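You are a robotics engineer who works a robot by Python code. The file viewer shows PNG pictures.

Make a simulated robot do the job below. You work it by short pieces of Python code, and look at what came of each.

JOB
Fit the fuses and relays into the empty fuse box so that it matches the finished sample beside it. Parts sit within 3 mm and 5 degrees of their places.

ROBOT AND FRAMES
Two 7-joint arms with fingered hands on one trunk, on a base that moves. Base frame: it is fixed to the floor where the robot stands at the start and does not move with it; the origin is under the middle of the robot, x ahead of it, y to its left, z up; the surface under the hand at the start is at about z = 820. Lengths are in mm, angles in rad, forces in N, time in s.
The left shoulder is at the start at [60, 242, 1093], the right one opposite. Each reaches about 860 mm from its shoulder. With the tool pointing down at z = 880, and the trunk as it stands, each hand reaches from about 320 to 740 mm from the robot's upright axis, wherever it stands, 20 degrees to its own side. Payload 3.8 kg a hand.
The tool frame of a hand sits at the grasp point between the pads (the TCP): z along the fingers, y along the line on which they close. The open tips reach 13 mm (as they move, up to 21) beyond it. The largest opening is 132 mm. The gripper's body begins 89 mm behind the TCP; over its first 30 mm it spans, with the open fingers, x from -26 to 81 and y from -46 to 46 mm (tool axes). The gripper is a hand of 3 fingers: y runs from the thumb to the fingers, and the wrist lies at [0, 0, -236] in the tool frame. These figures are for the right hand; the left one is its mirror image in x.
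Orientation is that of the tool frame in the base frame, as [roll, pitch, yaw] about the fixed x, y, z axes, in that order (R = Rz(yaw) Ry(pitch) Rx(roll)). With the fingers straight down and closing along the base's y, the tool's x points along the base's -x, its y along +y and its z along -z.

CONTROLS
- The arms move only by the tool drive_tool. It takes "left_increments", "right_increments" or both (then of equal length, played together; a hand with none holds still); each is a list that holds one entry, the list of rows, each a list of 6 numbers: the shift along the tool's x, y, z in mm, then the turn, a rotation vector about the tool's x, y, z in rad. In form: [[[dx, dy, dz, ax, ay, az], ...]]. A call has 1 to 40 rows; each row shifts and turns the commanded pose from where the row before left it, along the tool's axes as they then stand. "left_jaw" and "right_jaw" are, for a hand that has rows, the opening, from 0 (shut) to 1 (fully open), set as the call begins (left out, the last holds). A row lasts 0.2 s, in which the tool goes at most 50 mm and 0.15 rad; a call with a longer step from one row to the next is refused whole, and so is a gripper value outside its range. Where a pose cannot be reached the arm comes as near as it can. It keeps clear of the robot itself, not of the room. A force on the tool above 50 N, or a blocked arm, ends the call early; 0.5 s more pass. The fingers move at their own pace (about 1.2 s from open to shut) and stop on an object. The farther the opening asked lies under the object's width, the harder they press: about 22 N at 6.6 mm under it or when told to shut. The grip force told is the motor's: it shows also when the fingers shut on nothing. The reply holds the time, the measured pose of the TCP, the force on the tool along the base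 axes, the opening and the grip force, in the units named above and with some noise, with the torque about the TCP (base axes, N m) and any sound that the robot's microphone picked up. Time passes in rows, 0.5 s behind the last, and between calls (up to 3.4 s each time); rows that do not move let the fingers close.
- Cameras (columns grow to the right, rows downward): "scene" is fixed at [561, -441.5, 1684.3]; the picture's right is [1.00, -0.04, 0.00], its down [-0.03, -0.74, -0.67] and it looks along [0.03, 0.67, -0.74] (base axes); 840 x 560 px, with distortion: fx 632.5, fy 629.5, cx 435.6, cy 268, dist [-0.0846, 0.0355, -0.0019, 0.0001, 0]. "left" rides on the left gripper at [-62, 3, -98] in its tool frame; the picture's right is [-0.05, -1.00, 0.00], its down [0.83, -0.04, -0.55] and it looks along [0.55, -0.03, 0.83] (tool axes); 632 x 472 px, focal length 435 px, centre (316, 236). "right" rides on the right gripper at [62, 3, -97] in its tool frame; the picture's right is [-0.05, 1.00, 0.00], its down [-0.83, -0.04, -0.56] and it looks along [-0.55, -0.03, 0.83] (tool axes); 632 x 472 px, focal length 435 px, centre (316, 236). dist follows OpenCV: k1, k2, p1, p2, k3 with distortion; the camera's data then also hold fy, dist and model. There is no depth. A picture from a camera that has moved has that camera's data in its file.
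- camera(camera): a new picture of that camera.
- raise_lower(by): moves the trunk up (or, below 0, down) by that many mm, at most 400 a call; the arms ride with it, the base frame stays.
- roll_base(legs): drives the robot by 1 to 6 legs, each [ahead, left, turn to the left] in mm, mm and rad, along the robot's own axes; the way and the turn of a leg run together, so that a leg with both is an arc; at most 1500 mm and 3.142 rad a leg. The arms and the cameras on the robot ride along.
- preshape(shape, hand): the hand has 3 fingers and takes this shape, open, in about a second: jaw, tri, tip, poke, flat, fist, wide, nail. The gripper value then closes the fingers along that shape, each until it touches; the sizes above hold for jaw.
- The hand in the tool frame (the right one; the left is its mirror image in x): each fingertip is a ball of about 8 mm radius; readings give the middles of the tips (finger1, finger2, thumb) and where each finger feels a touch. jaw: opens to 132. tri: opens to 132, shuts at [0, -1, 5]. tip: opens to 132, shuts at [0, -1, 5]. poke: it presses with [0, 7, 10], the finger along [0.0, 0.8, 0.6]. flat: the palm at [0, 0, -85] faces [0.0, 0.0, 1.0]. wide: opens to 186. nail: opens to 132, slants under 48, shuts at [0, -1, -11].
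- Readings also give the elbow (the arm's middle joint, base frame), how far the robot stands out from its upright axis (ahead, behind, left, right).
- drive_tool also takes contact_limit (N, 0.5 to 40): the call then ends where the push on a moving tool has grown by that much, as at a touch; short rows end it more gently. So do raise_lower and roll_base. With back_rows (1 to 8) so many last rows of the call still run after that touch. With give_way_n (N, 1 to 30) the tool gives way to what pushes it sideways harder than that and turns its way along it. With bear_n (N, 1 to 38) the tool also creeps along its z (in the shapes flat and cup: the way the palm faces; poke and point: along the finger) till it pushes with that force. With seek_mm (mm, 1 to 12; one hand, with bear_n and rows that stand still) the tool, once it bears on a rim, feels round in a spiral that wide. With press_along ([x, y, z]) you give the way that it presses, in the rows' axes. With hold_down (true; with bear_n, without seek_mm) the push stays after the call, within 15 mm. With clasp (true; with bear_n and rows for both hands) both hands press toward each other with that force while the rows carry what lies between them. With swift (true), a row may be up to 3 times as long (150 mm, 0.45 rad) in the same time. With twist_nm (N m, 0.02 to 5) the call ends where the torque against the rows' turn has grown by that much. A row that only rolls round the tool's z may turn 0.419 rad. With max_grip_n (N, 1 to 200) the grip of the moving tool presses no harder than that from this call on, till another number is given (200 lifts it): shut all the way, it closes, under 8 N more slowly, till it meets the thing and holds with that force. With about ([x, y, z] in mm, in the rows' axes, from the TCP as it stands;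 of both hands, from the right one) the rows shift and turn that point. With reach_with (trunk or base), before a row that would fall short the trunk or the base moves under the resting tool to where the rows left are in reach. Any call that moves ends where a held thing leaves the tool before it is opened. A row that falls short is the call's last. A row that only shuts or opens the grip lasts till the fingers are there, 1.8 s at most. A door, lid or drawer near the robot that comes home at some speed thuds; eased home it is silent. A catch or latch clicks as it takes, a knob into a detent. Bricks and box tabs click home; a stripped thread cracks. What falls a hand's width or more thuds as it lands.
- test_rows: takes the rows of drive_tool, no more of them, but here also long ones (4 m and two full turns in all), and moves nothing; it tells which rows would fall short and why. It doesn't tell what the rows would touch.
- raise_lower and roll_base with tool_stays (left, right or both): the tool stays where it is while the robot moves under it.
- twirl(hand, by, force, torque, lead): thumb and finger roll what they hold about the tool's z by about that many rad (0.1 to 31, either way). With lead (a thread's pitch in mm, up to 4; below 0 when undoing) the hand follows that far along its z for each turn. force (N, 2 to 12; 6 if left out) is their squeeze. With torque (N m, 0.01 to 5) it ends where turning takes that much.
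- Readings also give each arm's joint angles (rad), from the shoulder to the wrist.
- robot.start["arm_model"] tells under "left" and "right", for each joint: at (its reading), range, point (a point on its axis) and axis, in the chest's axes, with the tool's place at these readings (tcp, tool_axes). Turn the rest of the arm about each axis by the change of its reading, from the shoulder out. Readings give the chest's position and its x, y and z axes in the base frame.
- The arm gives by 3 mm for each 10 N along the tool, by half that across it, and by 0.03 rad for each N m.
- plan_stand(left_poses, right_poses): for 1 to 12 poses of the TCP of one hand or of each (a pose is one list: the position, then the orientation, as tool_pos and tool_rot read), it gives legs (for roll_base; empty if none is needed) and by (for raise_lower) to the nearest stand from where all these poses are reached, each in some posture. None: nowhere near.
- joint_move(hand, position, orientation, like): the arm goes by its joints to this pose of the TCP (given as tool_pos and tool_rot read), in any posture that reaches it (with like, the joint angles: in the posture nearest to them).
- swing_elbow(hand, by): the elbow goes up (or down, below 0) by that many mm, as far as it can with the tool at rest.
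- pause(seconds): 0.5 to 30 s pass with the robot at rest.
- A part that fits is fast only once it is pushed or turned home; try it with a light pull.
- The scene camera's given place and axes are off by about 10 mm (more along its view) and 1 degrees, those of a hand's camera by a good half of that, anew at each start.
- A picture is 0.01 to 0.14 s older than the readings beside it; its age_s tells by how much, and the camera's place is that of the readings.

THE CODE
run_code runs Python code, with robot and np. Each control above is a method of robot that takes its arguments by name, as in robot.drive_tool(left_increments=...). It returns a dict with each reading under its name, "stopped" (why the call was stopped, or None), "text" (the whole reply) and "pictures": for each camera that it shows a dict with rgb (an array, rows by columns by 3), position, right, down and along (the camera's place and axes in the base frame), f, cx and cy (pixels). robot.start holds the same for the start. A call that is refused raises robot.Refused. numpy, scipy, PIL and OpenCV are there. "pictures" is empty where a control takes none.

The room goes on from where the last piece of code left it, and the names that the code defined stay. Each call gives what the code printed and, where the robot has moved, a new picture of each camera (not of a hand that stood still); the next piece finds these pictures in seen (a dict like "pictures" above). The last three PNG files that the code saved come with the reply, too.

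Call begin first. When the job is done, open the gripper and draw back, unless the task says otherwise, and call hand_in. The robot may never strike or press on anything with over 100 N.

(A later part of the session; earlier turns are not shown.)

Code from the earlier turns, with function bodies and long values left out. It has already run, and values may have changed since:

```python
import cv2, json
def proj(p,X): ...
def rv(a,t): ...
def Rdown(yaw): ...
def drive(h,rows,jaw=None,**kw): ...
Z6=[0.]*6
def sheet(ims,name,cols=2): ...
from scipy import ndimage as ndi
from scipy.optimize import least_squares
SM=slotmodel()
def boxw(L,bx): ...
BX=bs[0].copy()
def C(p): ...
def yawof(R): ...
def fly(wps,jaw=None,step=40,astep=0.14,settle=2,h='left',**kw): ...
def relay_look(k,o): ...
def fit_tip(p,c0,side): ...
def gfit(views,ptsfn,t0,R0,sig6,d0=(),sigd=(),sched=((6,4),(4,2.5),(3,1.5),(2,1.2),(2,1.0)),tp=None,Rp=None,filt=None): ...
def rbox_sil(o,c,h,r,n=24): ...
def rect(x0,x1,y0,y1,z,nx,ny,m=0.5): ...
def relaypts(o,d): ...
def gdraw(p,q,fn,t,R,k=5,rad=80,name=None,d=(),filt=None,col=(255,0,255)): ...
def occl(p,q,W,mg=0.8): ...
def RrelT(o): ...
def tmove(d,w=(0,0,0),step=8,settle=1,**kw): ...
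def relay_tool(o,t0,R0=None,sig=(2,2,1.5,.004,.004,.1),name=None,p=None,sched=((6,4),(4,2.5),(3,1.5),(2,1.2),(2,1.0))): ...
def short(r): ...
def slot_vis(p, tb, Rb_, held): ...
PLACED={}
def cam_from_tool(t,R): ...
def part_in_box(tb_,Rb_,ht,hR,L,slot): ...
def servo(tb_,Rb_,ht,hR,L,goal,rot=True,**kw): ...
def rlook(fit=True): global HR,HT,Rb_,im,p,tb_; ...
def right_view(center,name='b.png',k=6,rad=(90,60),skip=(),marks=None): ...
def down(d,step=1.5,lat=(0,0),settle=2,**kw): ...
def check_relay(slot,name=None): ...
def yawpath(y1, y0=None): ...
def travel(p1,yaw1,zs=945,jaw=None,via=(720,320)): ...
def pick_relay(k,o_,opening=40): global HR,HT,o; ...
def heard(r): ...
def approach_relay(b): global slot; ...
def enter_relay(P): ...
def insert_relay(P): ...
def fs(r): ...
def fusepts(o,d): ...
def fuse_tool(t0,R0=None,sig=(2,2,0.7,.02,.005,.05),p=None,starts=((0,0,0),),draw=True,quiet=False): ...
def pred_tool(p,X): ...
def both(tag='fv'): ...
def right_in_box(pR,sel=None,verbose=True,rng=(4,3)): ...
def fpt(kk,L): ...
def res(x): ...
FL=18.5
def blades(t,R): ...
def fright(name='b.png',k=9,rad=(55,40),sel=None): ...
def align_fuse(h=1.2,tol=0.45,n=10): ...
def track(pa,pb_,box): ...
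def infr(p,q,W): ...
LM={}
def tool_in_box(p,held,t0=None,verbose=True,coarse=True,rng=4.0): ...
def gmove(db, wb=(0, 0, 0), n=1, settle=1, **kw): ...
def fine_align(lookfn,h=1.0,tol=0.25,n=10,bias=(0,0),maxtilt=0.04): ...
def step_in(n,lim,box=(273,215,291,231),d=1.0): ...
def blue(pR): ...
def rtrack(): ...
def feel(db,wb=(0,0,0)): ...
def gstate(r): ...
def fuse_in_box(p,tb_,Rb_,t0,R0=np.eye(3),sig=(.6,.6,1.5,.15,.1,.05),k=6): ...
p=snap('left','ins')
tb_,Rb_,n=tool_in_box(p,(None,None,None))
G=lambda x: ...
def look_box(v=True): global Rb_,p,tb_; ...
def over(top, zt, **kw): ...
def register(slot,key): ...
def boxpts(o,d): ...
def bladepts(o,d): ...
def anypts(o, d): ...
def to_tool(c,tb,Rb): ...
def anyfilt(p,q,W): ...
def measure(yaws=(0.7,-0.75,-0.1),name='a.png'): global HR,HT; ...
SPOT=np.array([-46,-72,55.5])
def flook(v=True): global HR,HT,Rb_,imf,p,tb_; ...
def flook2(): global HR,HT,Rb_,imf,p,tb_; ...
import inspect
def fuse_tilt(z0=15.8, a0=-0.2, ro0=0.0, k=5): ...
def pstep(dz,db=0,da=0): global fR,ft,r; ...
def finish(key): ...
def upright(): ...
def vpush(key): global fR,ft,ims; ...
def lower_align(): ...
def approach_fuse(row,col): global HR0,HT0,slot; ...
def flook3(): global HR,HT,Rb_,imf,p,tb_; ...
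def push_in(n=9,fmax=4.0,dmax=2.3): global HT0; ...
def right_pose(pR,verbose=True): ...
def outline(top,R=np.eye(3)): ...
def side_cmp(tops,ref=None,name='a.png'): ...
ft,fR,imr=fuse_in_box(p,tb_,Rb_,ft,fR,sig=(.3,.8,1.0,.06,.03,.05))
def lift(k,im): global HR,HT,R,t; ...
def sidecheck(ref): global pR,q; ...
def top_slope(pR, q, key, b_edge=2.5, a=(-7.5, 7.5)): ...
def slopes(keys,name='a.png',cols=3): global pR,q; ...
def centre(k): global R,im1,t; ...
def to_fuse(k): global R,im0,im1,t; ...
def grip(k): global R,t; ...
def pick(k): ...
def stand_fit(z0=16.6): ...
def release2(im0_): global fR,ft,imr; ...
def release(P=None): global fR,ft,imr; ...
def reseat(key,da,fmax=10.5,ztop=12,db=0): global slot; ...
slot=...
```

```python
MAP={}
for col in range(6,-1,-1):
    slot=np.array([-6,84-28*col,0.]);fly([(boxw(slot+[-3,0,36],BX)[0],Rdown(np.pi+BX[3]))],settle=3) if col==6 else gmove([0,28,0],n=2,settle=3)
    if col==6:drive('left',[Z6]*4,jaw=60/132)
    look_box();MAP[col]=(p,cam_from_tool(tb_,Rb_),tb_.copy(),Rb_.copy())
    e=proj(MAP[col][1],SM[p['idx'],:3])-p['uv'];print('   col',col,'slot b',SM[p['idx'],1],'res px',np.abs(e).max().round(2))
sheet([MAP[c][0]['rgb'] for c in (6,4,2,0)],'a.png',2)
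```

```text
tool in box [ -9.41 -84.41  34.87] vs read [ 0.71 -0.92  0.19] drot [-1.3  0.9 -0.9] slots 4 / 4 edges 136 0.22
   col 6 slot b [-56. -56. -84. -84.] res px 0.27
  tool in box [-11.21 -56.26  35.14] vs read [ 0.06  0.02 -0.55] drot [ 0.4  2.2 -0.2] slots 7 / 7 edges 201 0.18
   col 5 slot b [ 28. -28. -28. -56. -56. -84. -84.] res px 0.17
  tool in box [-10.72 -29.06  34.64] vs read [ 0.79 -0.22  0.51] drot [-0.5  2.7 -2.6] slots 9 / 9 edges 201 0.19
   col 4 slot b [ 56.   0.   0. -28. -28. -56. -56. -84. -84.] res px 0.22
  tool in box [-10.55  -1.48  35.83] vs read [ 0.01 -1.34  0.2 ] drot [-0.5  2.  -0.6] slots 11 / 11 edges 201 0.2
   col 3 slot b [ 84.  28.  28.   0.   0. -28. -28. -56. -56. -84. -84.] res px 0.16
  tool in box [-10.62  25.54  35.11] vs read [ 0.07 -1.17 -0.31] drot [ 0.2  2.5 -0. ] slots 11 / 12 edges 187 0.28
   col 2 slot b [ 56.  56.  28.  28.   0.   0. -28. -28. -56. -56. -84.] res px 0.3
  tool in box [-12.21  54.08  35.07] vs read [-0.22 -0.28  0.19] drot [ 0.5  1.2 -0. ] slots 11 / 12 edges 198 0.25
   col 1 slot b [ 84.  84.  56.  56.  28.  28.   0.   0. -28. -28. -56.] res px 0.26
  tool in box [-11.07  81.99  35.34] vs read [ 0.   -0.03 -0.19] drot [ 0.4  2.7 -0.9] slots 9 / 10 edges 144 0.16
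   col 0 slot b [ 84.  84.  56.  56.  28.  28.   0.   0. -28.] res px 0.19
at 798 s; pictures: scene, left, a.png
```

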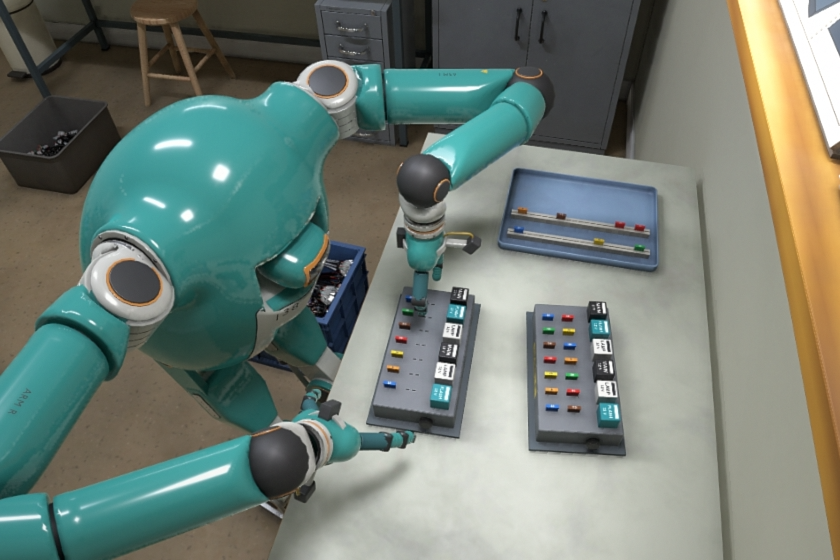

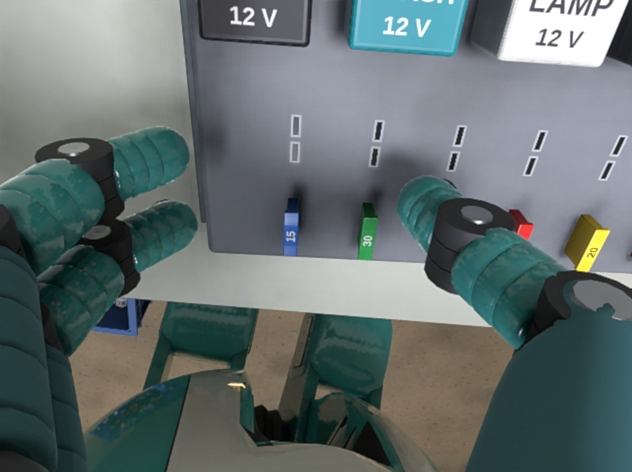

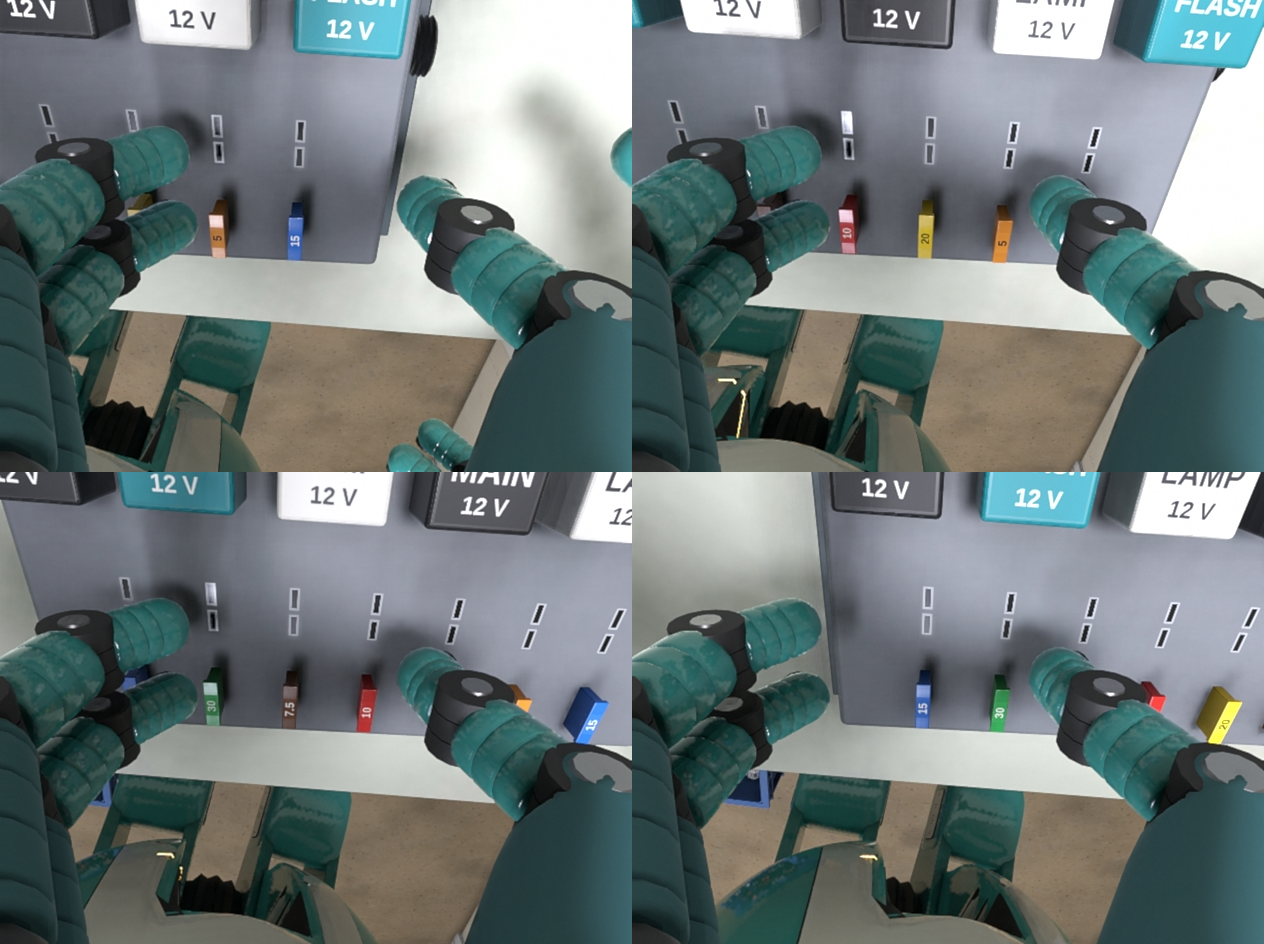

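```python
RB=[95,57,19,-19,-57,-95];RES=0.125
def rect(g,cq,X,ha=3.6,hb=7.5,m=0.0):
    A=np.arange(-ha-m,ha+m+1e-6,RES);B=np.arange(-hb-m,hb+m+1e-6,RES);AA,BB=np.meshgrid(A,B,indexing='ij')
    uv=proj(cq,np.c_[AA.ravel(),BB.ravel(),np.zeros(AA.size)]+X)
    return ndi.map_coordinates(g,uv.T[::-1],order=3,mode='nearest').reshape(AA.shape).astype(np.float32)
def inview(cq,X,ha=3.6,hb=7.5,mg=2):
    u=proj(cq,X+np.array([[a,b,0] for a in(-ha,ha) for b in(-hb,hb)]));return (u[:,0]>mg).all() and (u[:,0]<632-mg).all() and (u[:,1]>mg).all() and (u[:,1]<125).all()
def match(g,cq,X,tpl,m=3.0):
    S=cv2.matchTemplate(rect(g,cq,X,m=m),tpl,cv2.TM_CCOEFF_NORMED);i,j=np.unravel_index(S.argmax(),S.shape)
    if not(0<i<S.shape[0]-1 and 0<j<S.shape[1]-1):return None
    di=0.5*(S[i-1,j]-S[i+1,j])/(S[i-1,j]-2*S[i,j]+S[i+1,j]);dj=0.5*(S[i,j-1]-S[i,j+1])/(S[i,j-1]-2*S[i,j]+S[i,j+1])
    return np.array([(i+di)*RES-m,(j+dj)*RES-m,0]),float(S[i,j])
def gr(p):return p['rgb'].astype(float)@[0.6,0.3,0.1]
TX={};tims=[]
for b in RB:
    X=np.array([34.6,b,25.]);vs=sorted([c for c in MAP if inview(MAP[c][1],X)],key=lambda c:abs(MAP[c][2][1]-b));c0=vs[0]
    tpl=rect(gr(MAP[c0][0]),MAP[c0][1],X);tims.append(np.repeat(cv2.resize(tpl[::-1,::-1],(363,174)).clip(0,255).astype(np.uint8)[...,None],3,2));obs=[(MAP[c0][1],proj(MAP[c0][1],X)[0])]
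    for c in vs[1:]:
        o=match(gr(MAP[c][0]),MAP[c][1],X,tpl)
        if o and o[1]>0.85:obs.append((MAP[c][1],proj(MAP[c][1],X+o[0])[0]))
    s=least_squares(lambda x:np.concatenate([proj(q_,x)[0]-u for q_,u in obs]),X);TX[b]=s.x;print(b,vs,len(obs),s.x,'res',s.fun.round(1))
sheet(tims,'a.png',3)
```

```text
Traceback (most recent call last):
  File "code142", line 16, in <module>
    X=np.array([34.6,b,25.]);vs=sorted([c for c in MAP if inview(MAP[c][1],X)],key=lambda c:abs(MAP[c][2][1]-b));c0=vs[0]
                                                                                                                    ~~^^^
IndexError: list index out of range
at 798 s; pictures: none, as the robot has not moved
```

```python
cq=MAP[0][1]
for X in ([28,95,25],[28,57,25],[32,57,25],[34.6,57,25],[34.6,57,30],[42,57,25]):print(X,proj(cq,np.array(X,float)))
def back(cq,uv,z):
    s=least_squares(lambda x:proj(cq,np.r_[x,z])[0]-uv,[30,50]);return np.r_[s.x,z]
print(back(cq,[406,27],25),back(cq,[253,17],25),back(cq,[559,39],25),back(cq,[406,52],25))
print([inview(MAP[c][1],np.array([34.6,95,25.])) for c in MAP])
```

```text
[28, 95, 25] [[252.57  43.96]]
[28, 57, 25] [[402.49  54.29]]
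[32, 57, 25] [[405.31  37.26]]
[34.6, 57, 25] [[407.2   25.81]]
[34.6, 57, 30] [[410.93  29.1 ]]
[42, 57, 25] [[412.87  -8.54]]
[34.32 57.25 25.  ] [34.12 94.8  25.  ] [34.07 18.58 25.  ] [28.6  56.21 25.  ]
[np.False_, np.False_, np.False_, np.False_, np.False_, np.False_, np.False_]
at 798 s; pictures: none, as the robot has not moved
```

```python
rect.__defaults__=(2.8,7.2,0.0);inview.__defaults__=(2.8,7.2,1)
TX={};tims=[];TC={}
for b in RB:
    X=np.array([34.1,b,25.]);vs=sorted([c for c in MAP if inview(MAP[c][1],X)],key=lambda c:abs(MAP[c][2][1]-b));c0=vs[0]
    tpl=rect(gr(MAP[c0][0]),MAP[c0][1],X);tims.append(np.repeat(cv2.resize(tpl[::-1,::-1],(345,135)).clip(0,255).astype(np.uint8)[...,None],3,2));obs=[(MAP[c0][1],proj(MAP[c0][1],X)[0])]
    for c in vs[1:]:
        o=match(gr(MAP[c][0]),MAP[c][1],X,tpl,m=2.0)
        if o and o[1]>0.85:obs.append((MAP[c][1],proj(MAP[c][1],X+o[0])[0]))
    s=least_squares(lambda x:np.r_[np.concatenate([proj(q_,x)[0]-u for q_,u in obs]),(x[2]-25)*0.5],X);TX[b]=s.x;print(b,vs,len(obs),s.x,'res',s.fun.round(1))
sheet(tims,'a.png',3)
```

```text
95 [0] 1 [34.1 95.  25. ] res [0. 0. 0.]
57 [0] 1 [34.1 57.  25. ] res [0. 0. 0.]
19 [2, 3, 1, 0] 4 [34.09 19.01 25.05] res [-0.   0.1 -0.   0.   0.2  0.1 -0.1 -0.2  0. ]
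-19 [4, 3, 2] 3 [ 34.08 -18.97  24.78] res [-0.  -0.1  0.   0.   0.   0.1 -0.1]
-57 [5, 6, 4, 3] 4 [ 34.1  -56.99  24.86] res [-0.  -0.1  0.   0.1 -0.  -0.   0.1  0.  -0.1]
-95 [6, 5, 4] 3 [ 34.13 -94.99  25.22] res [ 0.   0.  -0.  -0.1 -0.   0.   0.1]
at 798 s; pictures: a.png
```

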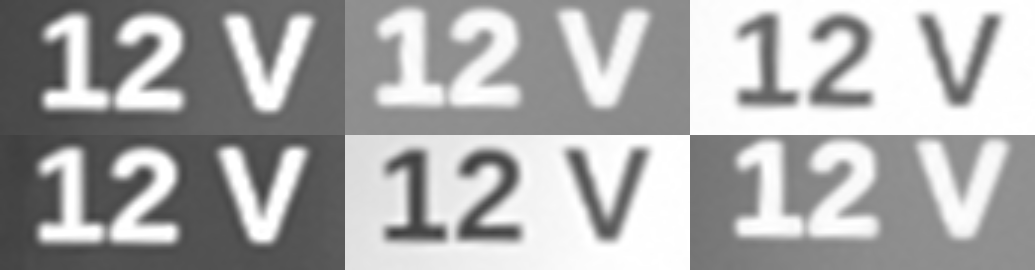

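```python
TPL={}
for b in RB:
    X=TX[b];vs=sorted([c for c in MAP if inview(MAP[c][1],X)],key=lambda c:abs(MAP[c][2][1]-b));TPL[b]=rect(gr(MAP[vs[0]][0]),MAP[vs[0]][1],X)
src=inspect.getsource(tool_in_box);tool_in_box_old=tool_in_box;NOSLOT=False
src=src.replace("    if coarse and ok.any():","""    if NOSLOT:ok[:]=False
    gg=gr(p);ms=[match(gg,cq,TX[b],TPL[b],m=4.0) for b in RB if inview(cq,TX[b])];ms=[m_[0] for m_ in ms if m_ and m_[1]>0.85]
    if len(ms)>=2:t=t-np.median(ms,0)
    elif coarse and ok.any():""")
src=src.replace("        uvs=np.array(uvs).reshape(-1,2)\n","""        uvs=np.array(uvs).reshape(-1,2);tx=[];tu=[]
        for b in RB:
            if inview(cq,TX[b]):
                m_=match(gg,cq,TX[b],TPL[b],m=1.5)
                if m_ and m_[1]>0.85:tx.append(TX[b]);tu.append(proj(cq,TX[b]+m_[0])[0])
        tx=np.array(tx);tu=np.array(tu)
""")
src=src.replace("return np.r_[(proj(c,SM[idx,:3])-uvs)","return np.r_[(proj(c,tx)-tu).ravel()/0.1 if len(tx) else [],(proj(c,SM[idx,:3])-uvs)")
src=src.replace("'edges',len(P)","'text',len(tx),'edges',len(P)").replace("return t,R,len(idx)","return t,R,len(idx)+len(tx)")
exec(src);TIB=src
for c in MAP:
    p_=MAP[c][0];NOSLOT=True;t1,R1,n1=tool_in_box(p_,(None,None,None),verbose=False);NOSLOT=False;t2,R2,n2=tool_in_box(p_,(None,None,None),verbose=False)
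    tip=lambda t,R:t+R@[0,0,18]
    print(c,n1,n2,(tip(t1,R1)-tip(*MAP[c][2:])).round(2),(tip(t2,R2)-tip(*MAP[c][2:])).round(2))
```

```text
6 2 6 [-0.02 -0.01 -0.02] [-0.02 -0.   -0.04]
5 2 9 [ 0.01 -0.   -0.03] [ 0.01 -0.   -0.01]
4 3 12 [-0.   -0.01  0.  ] [-0.01  0.   -0.01]
3 3 14 [-0.    0.    0.03] [-0.   -0.    0.01]
2 2 13 [-0.01 -0.01 -0.04] [-0.01  0.    0.  ]
1 1 12 [ 0.04 -0.03  0.03] [ 0.03 -0.02  0.06]
0 3 12 [ 0.   -0.    0.01] [ 0.   -0.   -0.01]
at 798 s; pictures: none, as the robot has not moved
```

```python
SPOT=np.array([-46,-72,57.0])
down(-20,step=10,jaw=24/132)
pick('n3');measure()
```

```text
fuse in tool [ 3.95  0.91 28.06] rot mrad [0. 5. 4.] q 0.76 100 tip [ 4.05  0.91 46.56] sd [0.26 0.05 0.53] [9. 5. 7.]
  fuse in tool [-0.18  1.68 12.55] rot mrad [-4.  5. -2.] q 0.61 124 tip [-0.09  1.75 31.05] sd [0.25 0.07 0.52] [10.  5.  7.]
  fuse in tool [ 0.85 -1.08  1.29] rot mrad [5. 5. 7.] q 0.61 98 tip [ 0.94 -1.17 19.79] sd [0.26 0.05 0.5 ] [10.  5.  6.]
  fuse in tool [ 1.09 -0.33  1.74] rot mrad [-0.  6. -5.] q 0.58 98 tip [ 1.21 -0.33 20.24] sd [0.25 0.05 0.49] [10.  5.  6.]
[[-8.4, 3.3, 3.7], [11.0, 3.3, 4.6], [-0.3, -3.2, 2.9]] 5.0
  fuse in tool [2.15 0.44 1.59] rot mrad [ 78. -14. -39.] q 0.73 88 tip [ 1.86 -0.99 20.03] sd [0.31 0.06 0.56] [12. 14. 10.]
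[[-9.6, 2.2, 3.4], [10.6, 2.2, 2.2], [-0.2, -2.6, 3.2]] 5.2
  fuse in tool [2.28 0.33 1.54] rot mrad [ 57. -17. -47.] q 0.65 83 tip [ 1.93 -0.72 20.  ] sd [0.36 0.09 0.6 ] [10. 17.  9.]
  tool in box [-48.61 -71.35  58.3 ] vs read [ 0.56 -0.59 -0.56] drot [ 0.8  2.2 -1.8] slots 3 / 3 text 0 edges 193 0.12
  right shift [ 0.   -0.12] [0. 0.] 4 / 4
  tool in box [-45.03 -72.27  55.16] vs read [-1.32 -0.93  0.07] drot [-2.6 -0.4  0.5] slots 4 / 5 text 0 edges 73 0.3
  right shift [0. 0.] [0.   0.06] 3 / 4
  tool in box [-46.96 -71.6   55.89] vs read [-0.22 -1.17 -0.88] drot [-3.2 -0.4  0.7] slots 4 / 5 text 0 edges 269 0.26
  right shift [0.   0.12] [0.06 0.  ] 3 / 4
  fuse in tool [2.4  0.97 1.43] rot mrad [151. -18. -63.] q 0.46 95 tip [ 1.97 -1.81 19.72] sd [0.26 0.07 0.41] [12. 10.  9.]
  MEASURED [ 1.4   0.78 -0.23] [110.  14. -37.] tip [ 1.61 -1.25 18.16] q 0.5 152
at 818 s; pictures: scene, left, b.png, a.png
```

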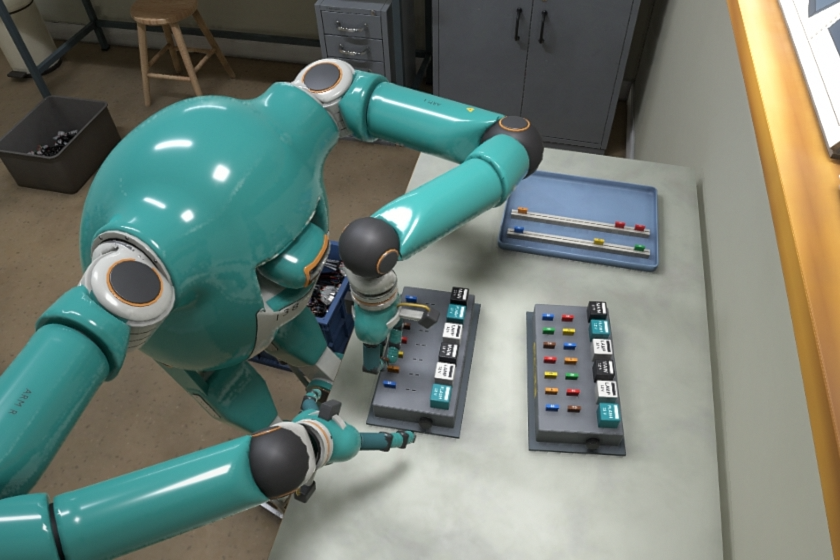

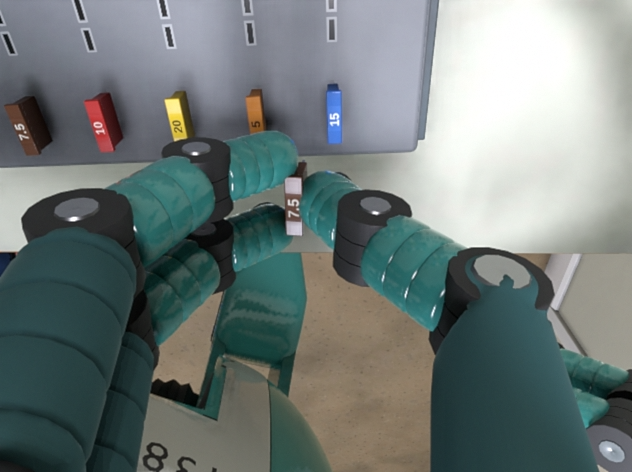

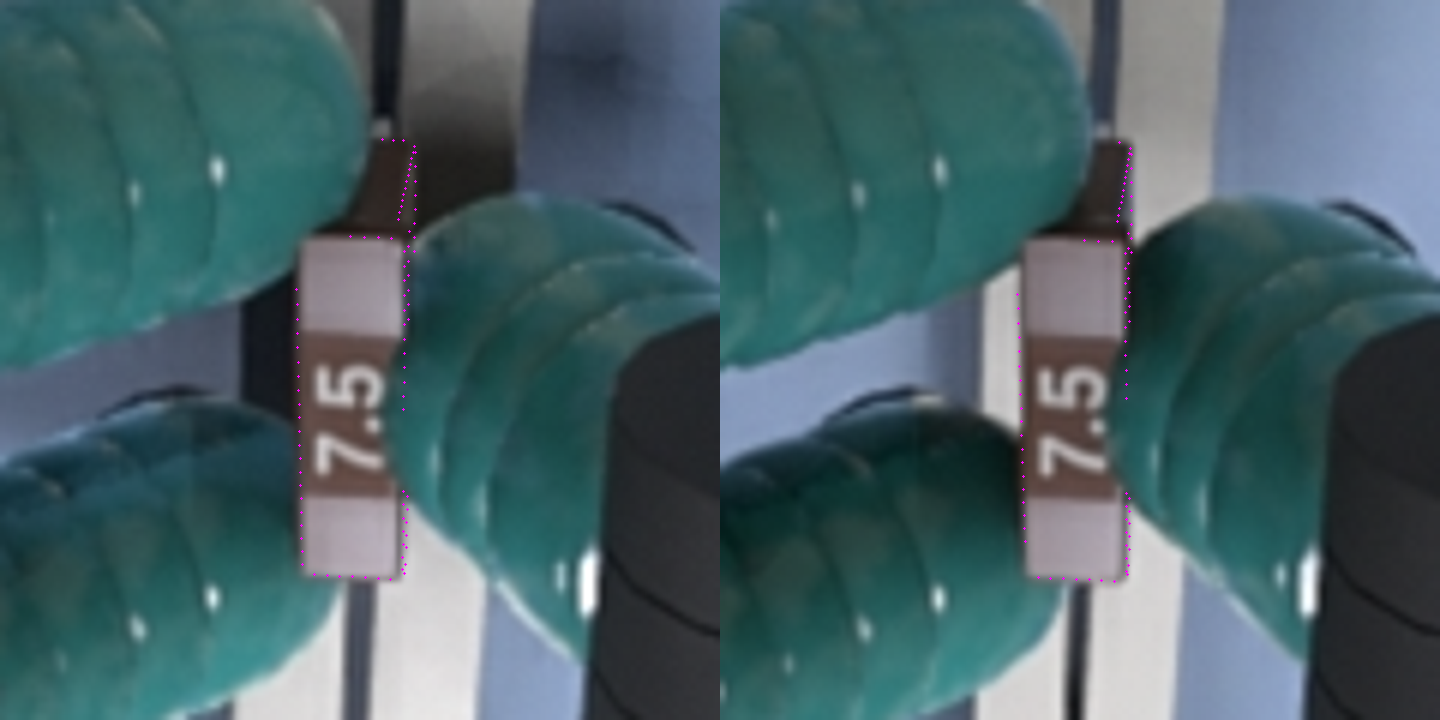

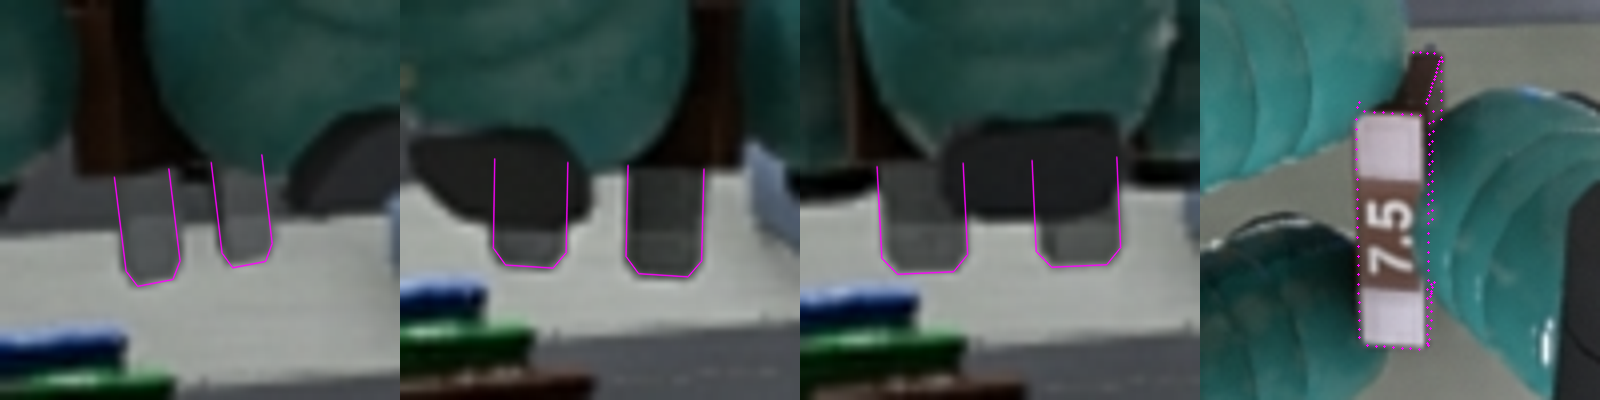

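```python
P=approach_fuse(1,6)
assert np.abs(P-slot)[:2].max()<0.6
P,w,F,ims=push_in()
sheet(ims[-3:],'b.png',3);sidecheck(None)
```

```text
tool in box [ -5.55 -85.8   34.82] vs read [ 0.78 -0.3  -0.2 ] drot [-0.5  3.   0.5] slots 2 / 3 text 3 edges 55 0.34
  TIP [-0.86 -0.99 16.62] rot [ 2. -2.  7.] | hand drift [-0.02 -0.03  0.  ] [  2.  -1. -11.] q 0.43 slots 5 e 0.34
  tool in box [ -5.55 -85.8   34.82] vs read [ 0.79 -0.3  -0.19] drot [-0.5  3.   0.5] slots 2 / 3 text 3 edges 54 0.33
  TIP [-0.86 -0.97 16.62] rot [ 3. -2.  7.] | hand drift [-0.02 -0.03  0.  ] [  1.  -1. -11.] q 0.39 slots 5 e 0.33
  tool in box [ -4.5  -85.01  26.51] vs read [ 0.54 -0.73 -0.46] drot [-0.9  5.5  0.1] slots 1 / 1 text 3 edges 63 0.34
  TIP [ 0.29 -0.63  8.3 ] rot [-0. -1. -9.] | hand drift [-0.15 -0.41 -0.03] [ 4. -2.  5.] q 0.45 slots 4 e 0.34
  TIP [0.18 0.02 3.39] rot [-5. -3. -2.] | hand drift [-0.15 -0.43 -0.04] [ 8. -2. -2.] q 0.5 slots 3 e 0.23
  TIP [0.32 0.14 1.44] rot [-3. -3. -0.] | hand drift [-0.16 -0.42 -0.03] [ 6. -2. -3.] q 0.46 slots 3 e 0.27
  TIP [-0.27  0.6   0.74] rot [-13.  14.   2.] | hand drift [ 0.05 -0.41 -0.04] [ 2. -1. -7.] q 0.44 slots 3 e 0.3
  TIP [-0.18  0.03  1.71] rot [ 5. 17.  3.] | hand drift [ 0.05 -0.42 -0.04] [ 4. -1. -7.] q 0.44 slots 3 e 0.23
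  TOP [ 0.1  0.1 19.4] TIP [-0.   0.1  0.9] rot [1. 7. 2.] | drift [ 0.   0.  -0.1] q 0.53 tool [ 1.6 -0.3 19. ] F [-0.2  0.1  0.4] [] 
  TOP [ 0.1  0.1 18.9] TIP [-0.1  0.2  0.4] rot [ 4. 10.  0.] | drift [ 0.   0.  -0.2] q 0.51 tool [ 1.6 -0.3 18.3] F [-0.2 -0.   1.3] [] 
  TOP [ 0.2  0.2 18.2] TIP [-0.1  0.2 -0.3] rot [  4.  13. -19.] | drift [ 0.   0.1 -0.4] q 0.53 tool [ 1.6 -0.3 17.5] F [0.2 0.1 1.8] [] 
  TOP [ 0.1  0.3 17.7] TIP [-0.   0.4 -0.8] rot [5. 7. 2.] | drift [ 0.   0.2 -1. ] q 0.41 tool [ 1.6 -0.2 16.4] F [0.5 0.2 2.8] [] 
  TOP [ 0.1  0.2 17.5] TIP [ 0.1  0.3 -1. ] rot [ 6.  2. -1.] | drift [ 0.   0.2 -1.2] q 0.4 tool [ 1.5 -0.3 15.9] F [0.4 0.1 4.3] [] 
  right shift [-0.25 -0.12] [0.44 0.12] 3 / 4
at 826 s; pictures: scene, left, b.png, a.png
```

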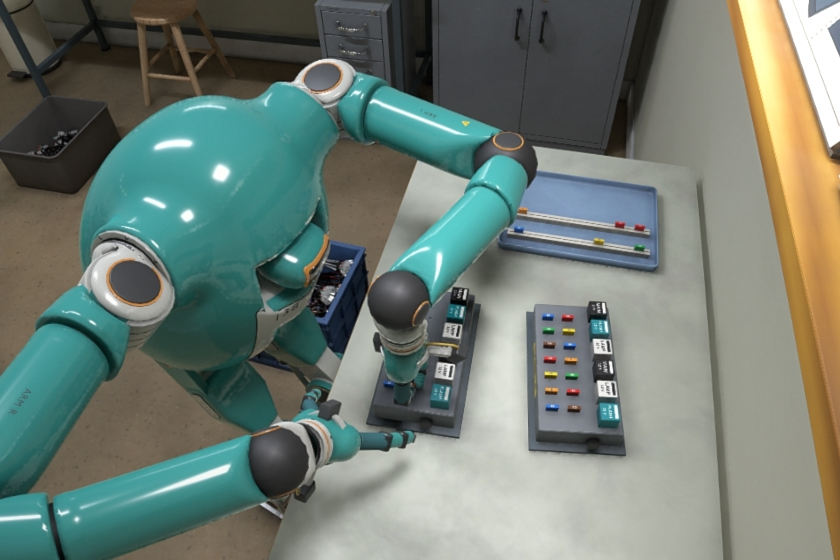

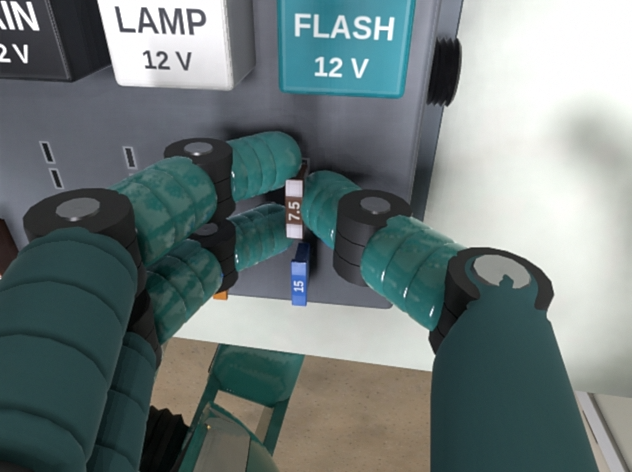

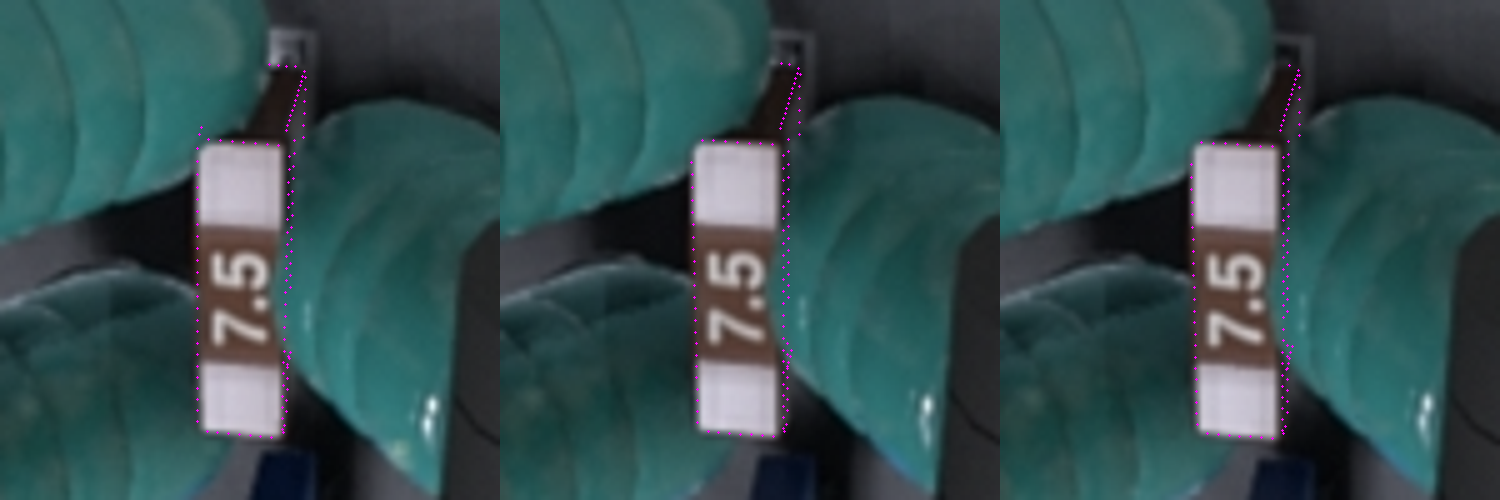

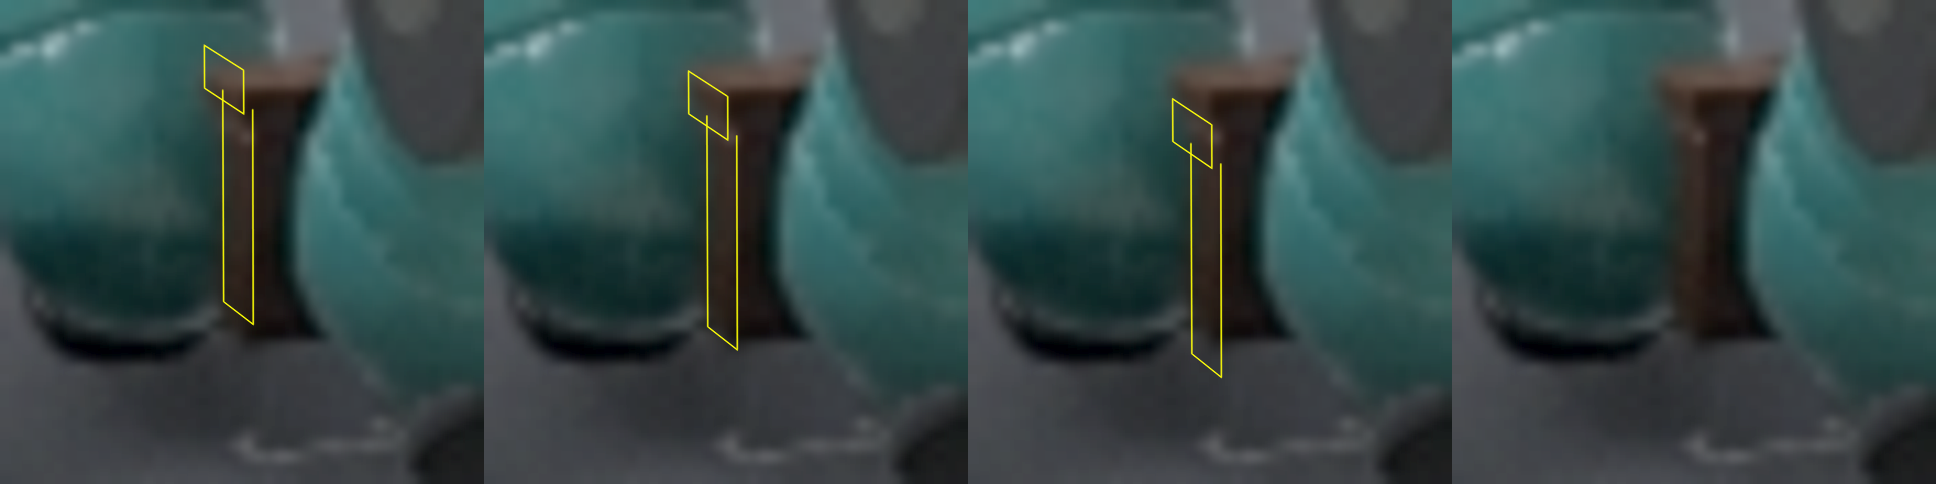

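```python
P,w,F,ims=push_in(n=2,fmax=5.5,dmax=2.0)
sheet(ims[-3:],'b.png',3);sidecheck(None)
```

```text
TOP [ 0.3  0.2 17.1] TIP [ 0.2  0.5 -1.4] rot [17.  8. -2.] | drift [ 0.   0.2 -0.5] q 0.39 tool [ 1.7 -0.4 15. ] F [0.3 0.3 5.2] [] 
  TOP [ 0.5  0.1 16.8] TIP [ 0.2  0.3 -1.7] rot [12. 16. -8.] | drift [ 0.   0.3 -0.7] q 0.36 tool [ 1.9 -0.6 14.5] F [0.3 0.3 6.2] [] 
  right shift [-0.38 -0.25] [0.41 0.16] 3 / 4
at 828 s; pictures: scene, b.png, a.png
```

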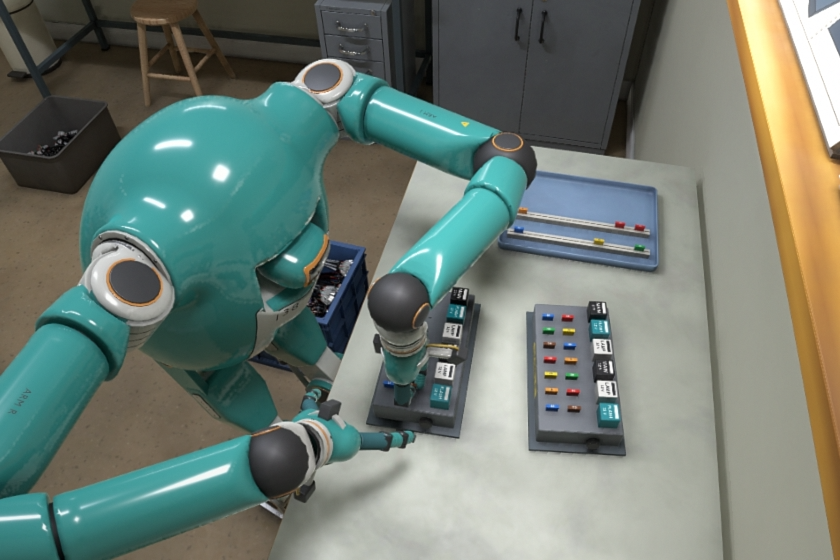

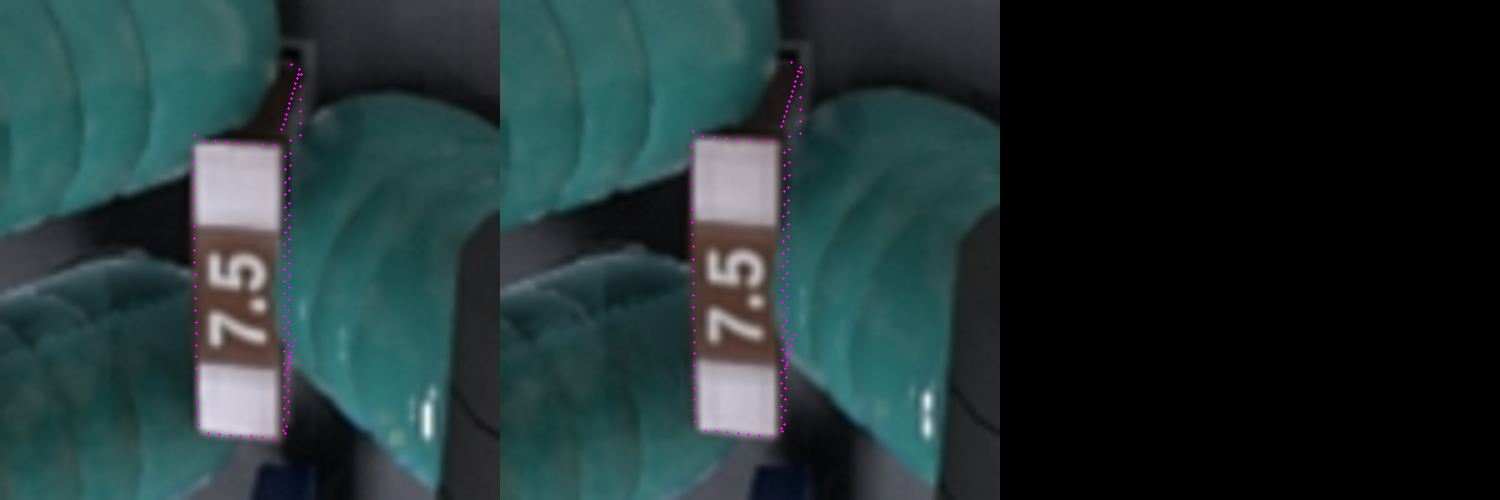

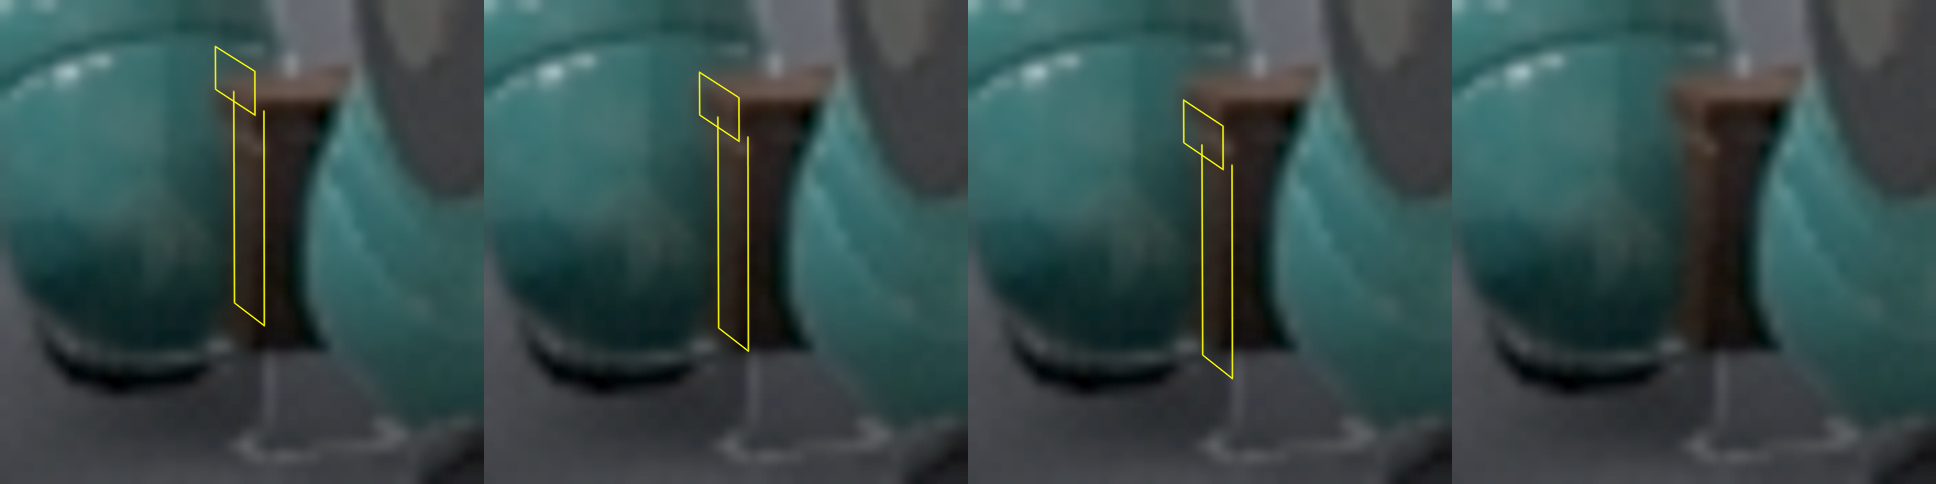

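```python
def tpush(key):
    f=ft-slot
    over(slot+[f[0],5+1.3*f[1],ft[2]],19);r=drive('left',[Z6]*4,jaw=0,max_grip_n=1.5);tp=np.array(r['left_fingertips']);th=tp[2];print('  tips',tp.tolist());assert -8.5<th[1]<-2.5
    fin=slot+[0.3*f[0]+0.5*th[0],-th[1],0];goal=fin+[0,1.3*f[1],ft[2]+15.3]
    for i in range(6):
        look_box(False);e=goal-tb_
        if i and abs(e[0])<0.6 and abs(e[1])<0.7 and abs(e[2])<1:break
        gmove(e*(1 if i<2 else 0.7),n=2,settle=2,contact_limit=5)
    print('  start offset',e);down(e[2]*-1+1.5,settle=1,contact_limit=6)
    d=0;sn=False;touch=False
    for i in range(18):
        r=gmove([0,d,-1.2],settle=3);F=rv([0,0,1],BX[3]).T@np.array(r['left_mean force']);look_box(False);sn=sn or bool(heard(r));eb=(tb_-fin)[1];touch=touch or F[2]>1.2
        d=-np.clip(0.8*eb,-0.9,0.9) if abs(eb)>0.6 and touch else 0
        print('  F',F.round(1),'tool',(tb_-slot).round(1),'off',round(eb,1),r.get('left_touch'),heard(r))
        if (sn and F[2]>10.8) or F[2]>14 or np.hypot(F[0],F[1])>4.5 or (abs(eb)>3.2 and F[2]>3):break
    down(-4,step=2,settle=0);gmove([0,-4,5],n=2,settle=0);down(-16,step=8,jaw=24/132,max_grip_n=200,settle=3)
    t,R,im=register(slot,key);pR,im2=right_view(slot+[0,0,9],name=None,k=6,rad=(50,50));sheet([im,G(im2)],'b.png')
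    LM[key]=(slot+[0,0,11.7],np.eye(3));assert sn and abs(t[2]-11.7)<1.0 and np.abs(t-slot)[:2].max()<0.8
release();tpush('F1_6');slopes(['F0_6','F1_6'],name='c.png',cols=2)
```

```text
touch [None, None, [-0.8, -13.6, 13.0]]
  tool in box [ -4.   -84.43  14.37] vs read [ 0.74 -1.28  0.42] drot [-0.3  4.2 -0.5] slots 1 / 2 text 2 edges 95 0.28
  stands: top [-0.19  2.1  15.42] tip [-0.57 -0.12 -2.95] rot [-120.   20.   -9.] q 0.72 155
  tool in box [ -4.68 -83.58  32.6 ] vs read [-0.07 -0.63  0.58] drot [0.2 5.3 1.2] slots 2 / 3 text 3 edges 72 0.36
  stands: top [-0.16  2.11 15.29] tip [-0.47 -0.17 -3.06] rot [-124.   16.   -6.] q 0.59 153
  tips [[-11.8, 6.8, 4.7], [11.8, 6.0, 4.6], [-0.3, -4.9, 4.1]]
  start offset [-0.2   0.18 -0.  ]
  F [0.6 0.4 3.6] tool [-0.9  7.3 29.4] off 2.4 [None, None, [2.1, -2.9, 11.7]] []
  F [0.4 0.4 4.4] tool [-1.   7.4 29.1] off 2.5 [None, None, [-0.2, -3.4, 11.0]] []
  F [-0.3  1.2  6.6] tool [-1.   6.  28.3] off 1.1 [None, None, [-0.1, -1.9, 10.6]] []
  F [-0.2  0.7  8. ] tool [-1.   4.9 27.6] off -0.0 [None, None, [-0.9, -1.8, 11.1]] []
  F [-1.   0.4  8.6] tool [-0.8  4.6 27.4] off -0.3 [None, None, [1.3, -1.8, 10.7]] []
  F [-1.4  0.3 10. ] tool [-0.8  4.2 26.9] off -0.7 [None, None, [1.4, -2.0, 10.5]] []
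  F [-1.1 -0.1 12.3] tool [-0.8  4.3 26.6] off -0.6 [None, None, [1.1, -0.5, 11.3]] []
  F [-0.5 -0.3  9.4] tool [-0.6  4.6 24. ] off -0.3 [None, None, [-0.5, -1.7, 11.4]] ['heard: snap']
  F [ 0.6 -0.4 10.3] tool [-0.7  4.6 23.8] off -0.3 [None, None, [-2.0, -2.5, 11.3]] []
  F [ 1.2 -1.  12. ] tool [-0.7  4.5 23.5] off -0.4 [None, None, [-0.8, -1.9, 10.9]] []
  tool in box [ -5.49 -82.47  42.89] vs read [ 1.06 -0.82 -0.57] drot [-0.1  1.6  0.8] slots 1 / 3 text 3 edges 72 0.2
  fuse top - slot [-0.15 -0.15 11.55] rot [-2. -7. 13.] q 0.75 96 sd [0.23 0.08 0.59]
  right shift [ 0.12 -0.25] [0.18 0.  ] 3 / 4
at 849 s; pictures: scene, left, a.png, b.png, c.png
```

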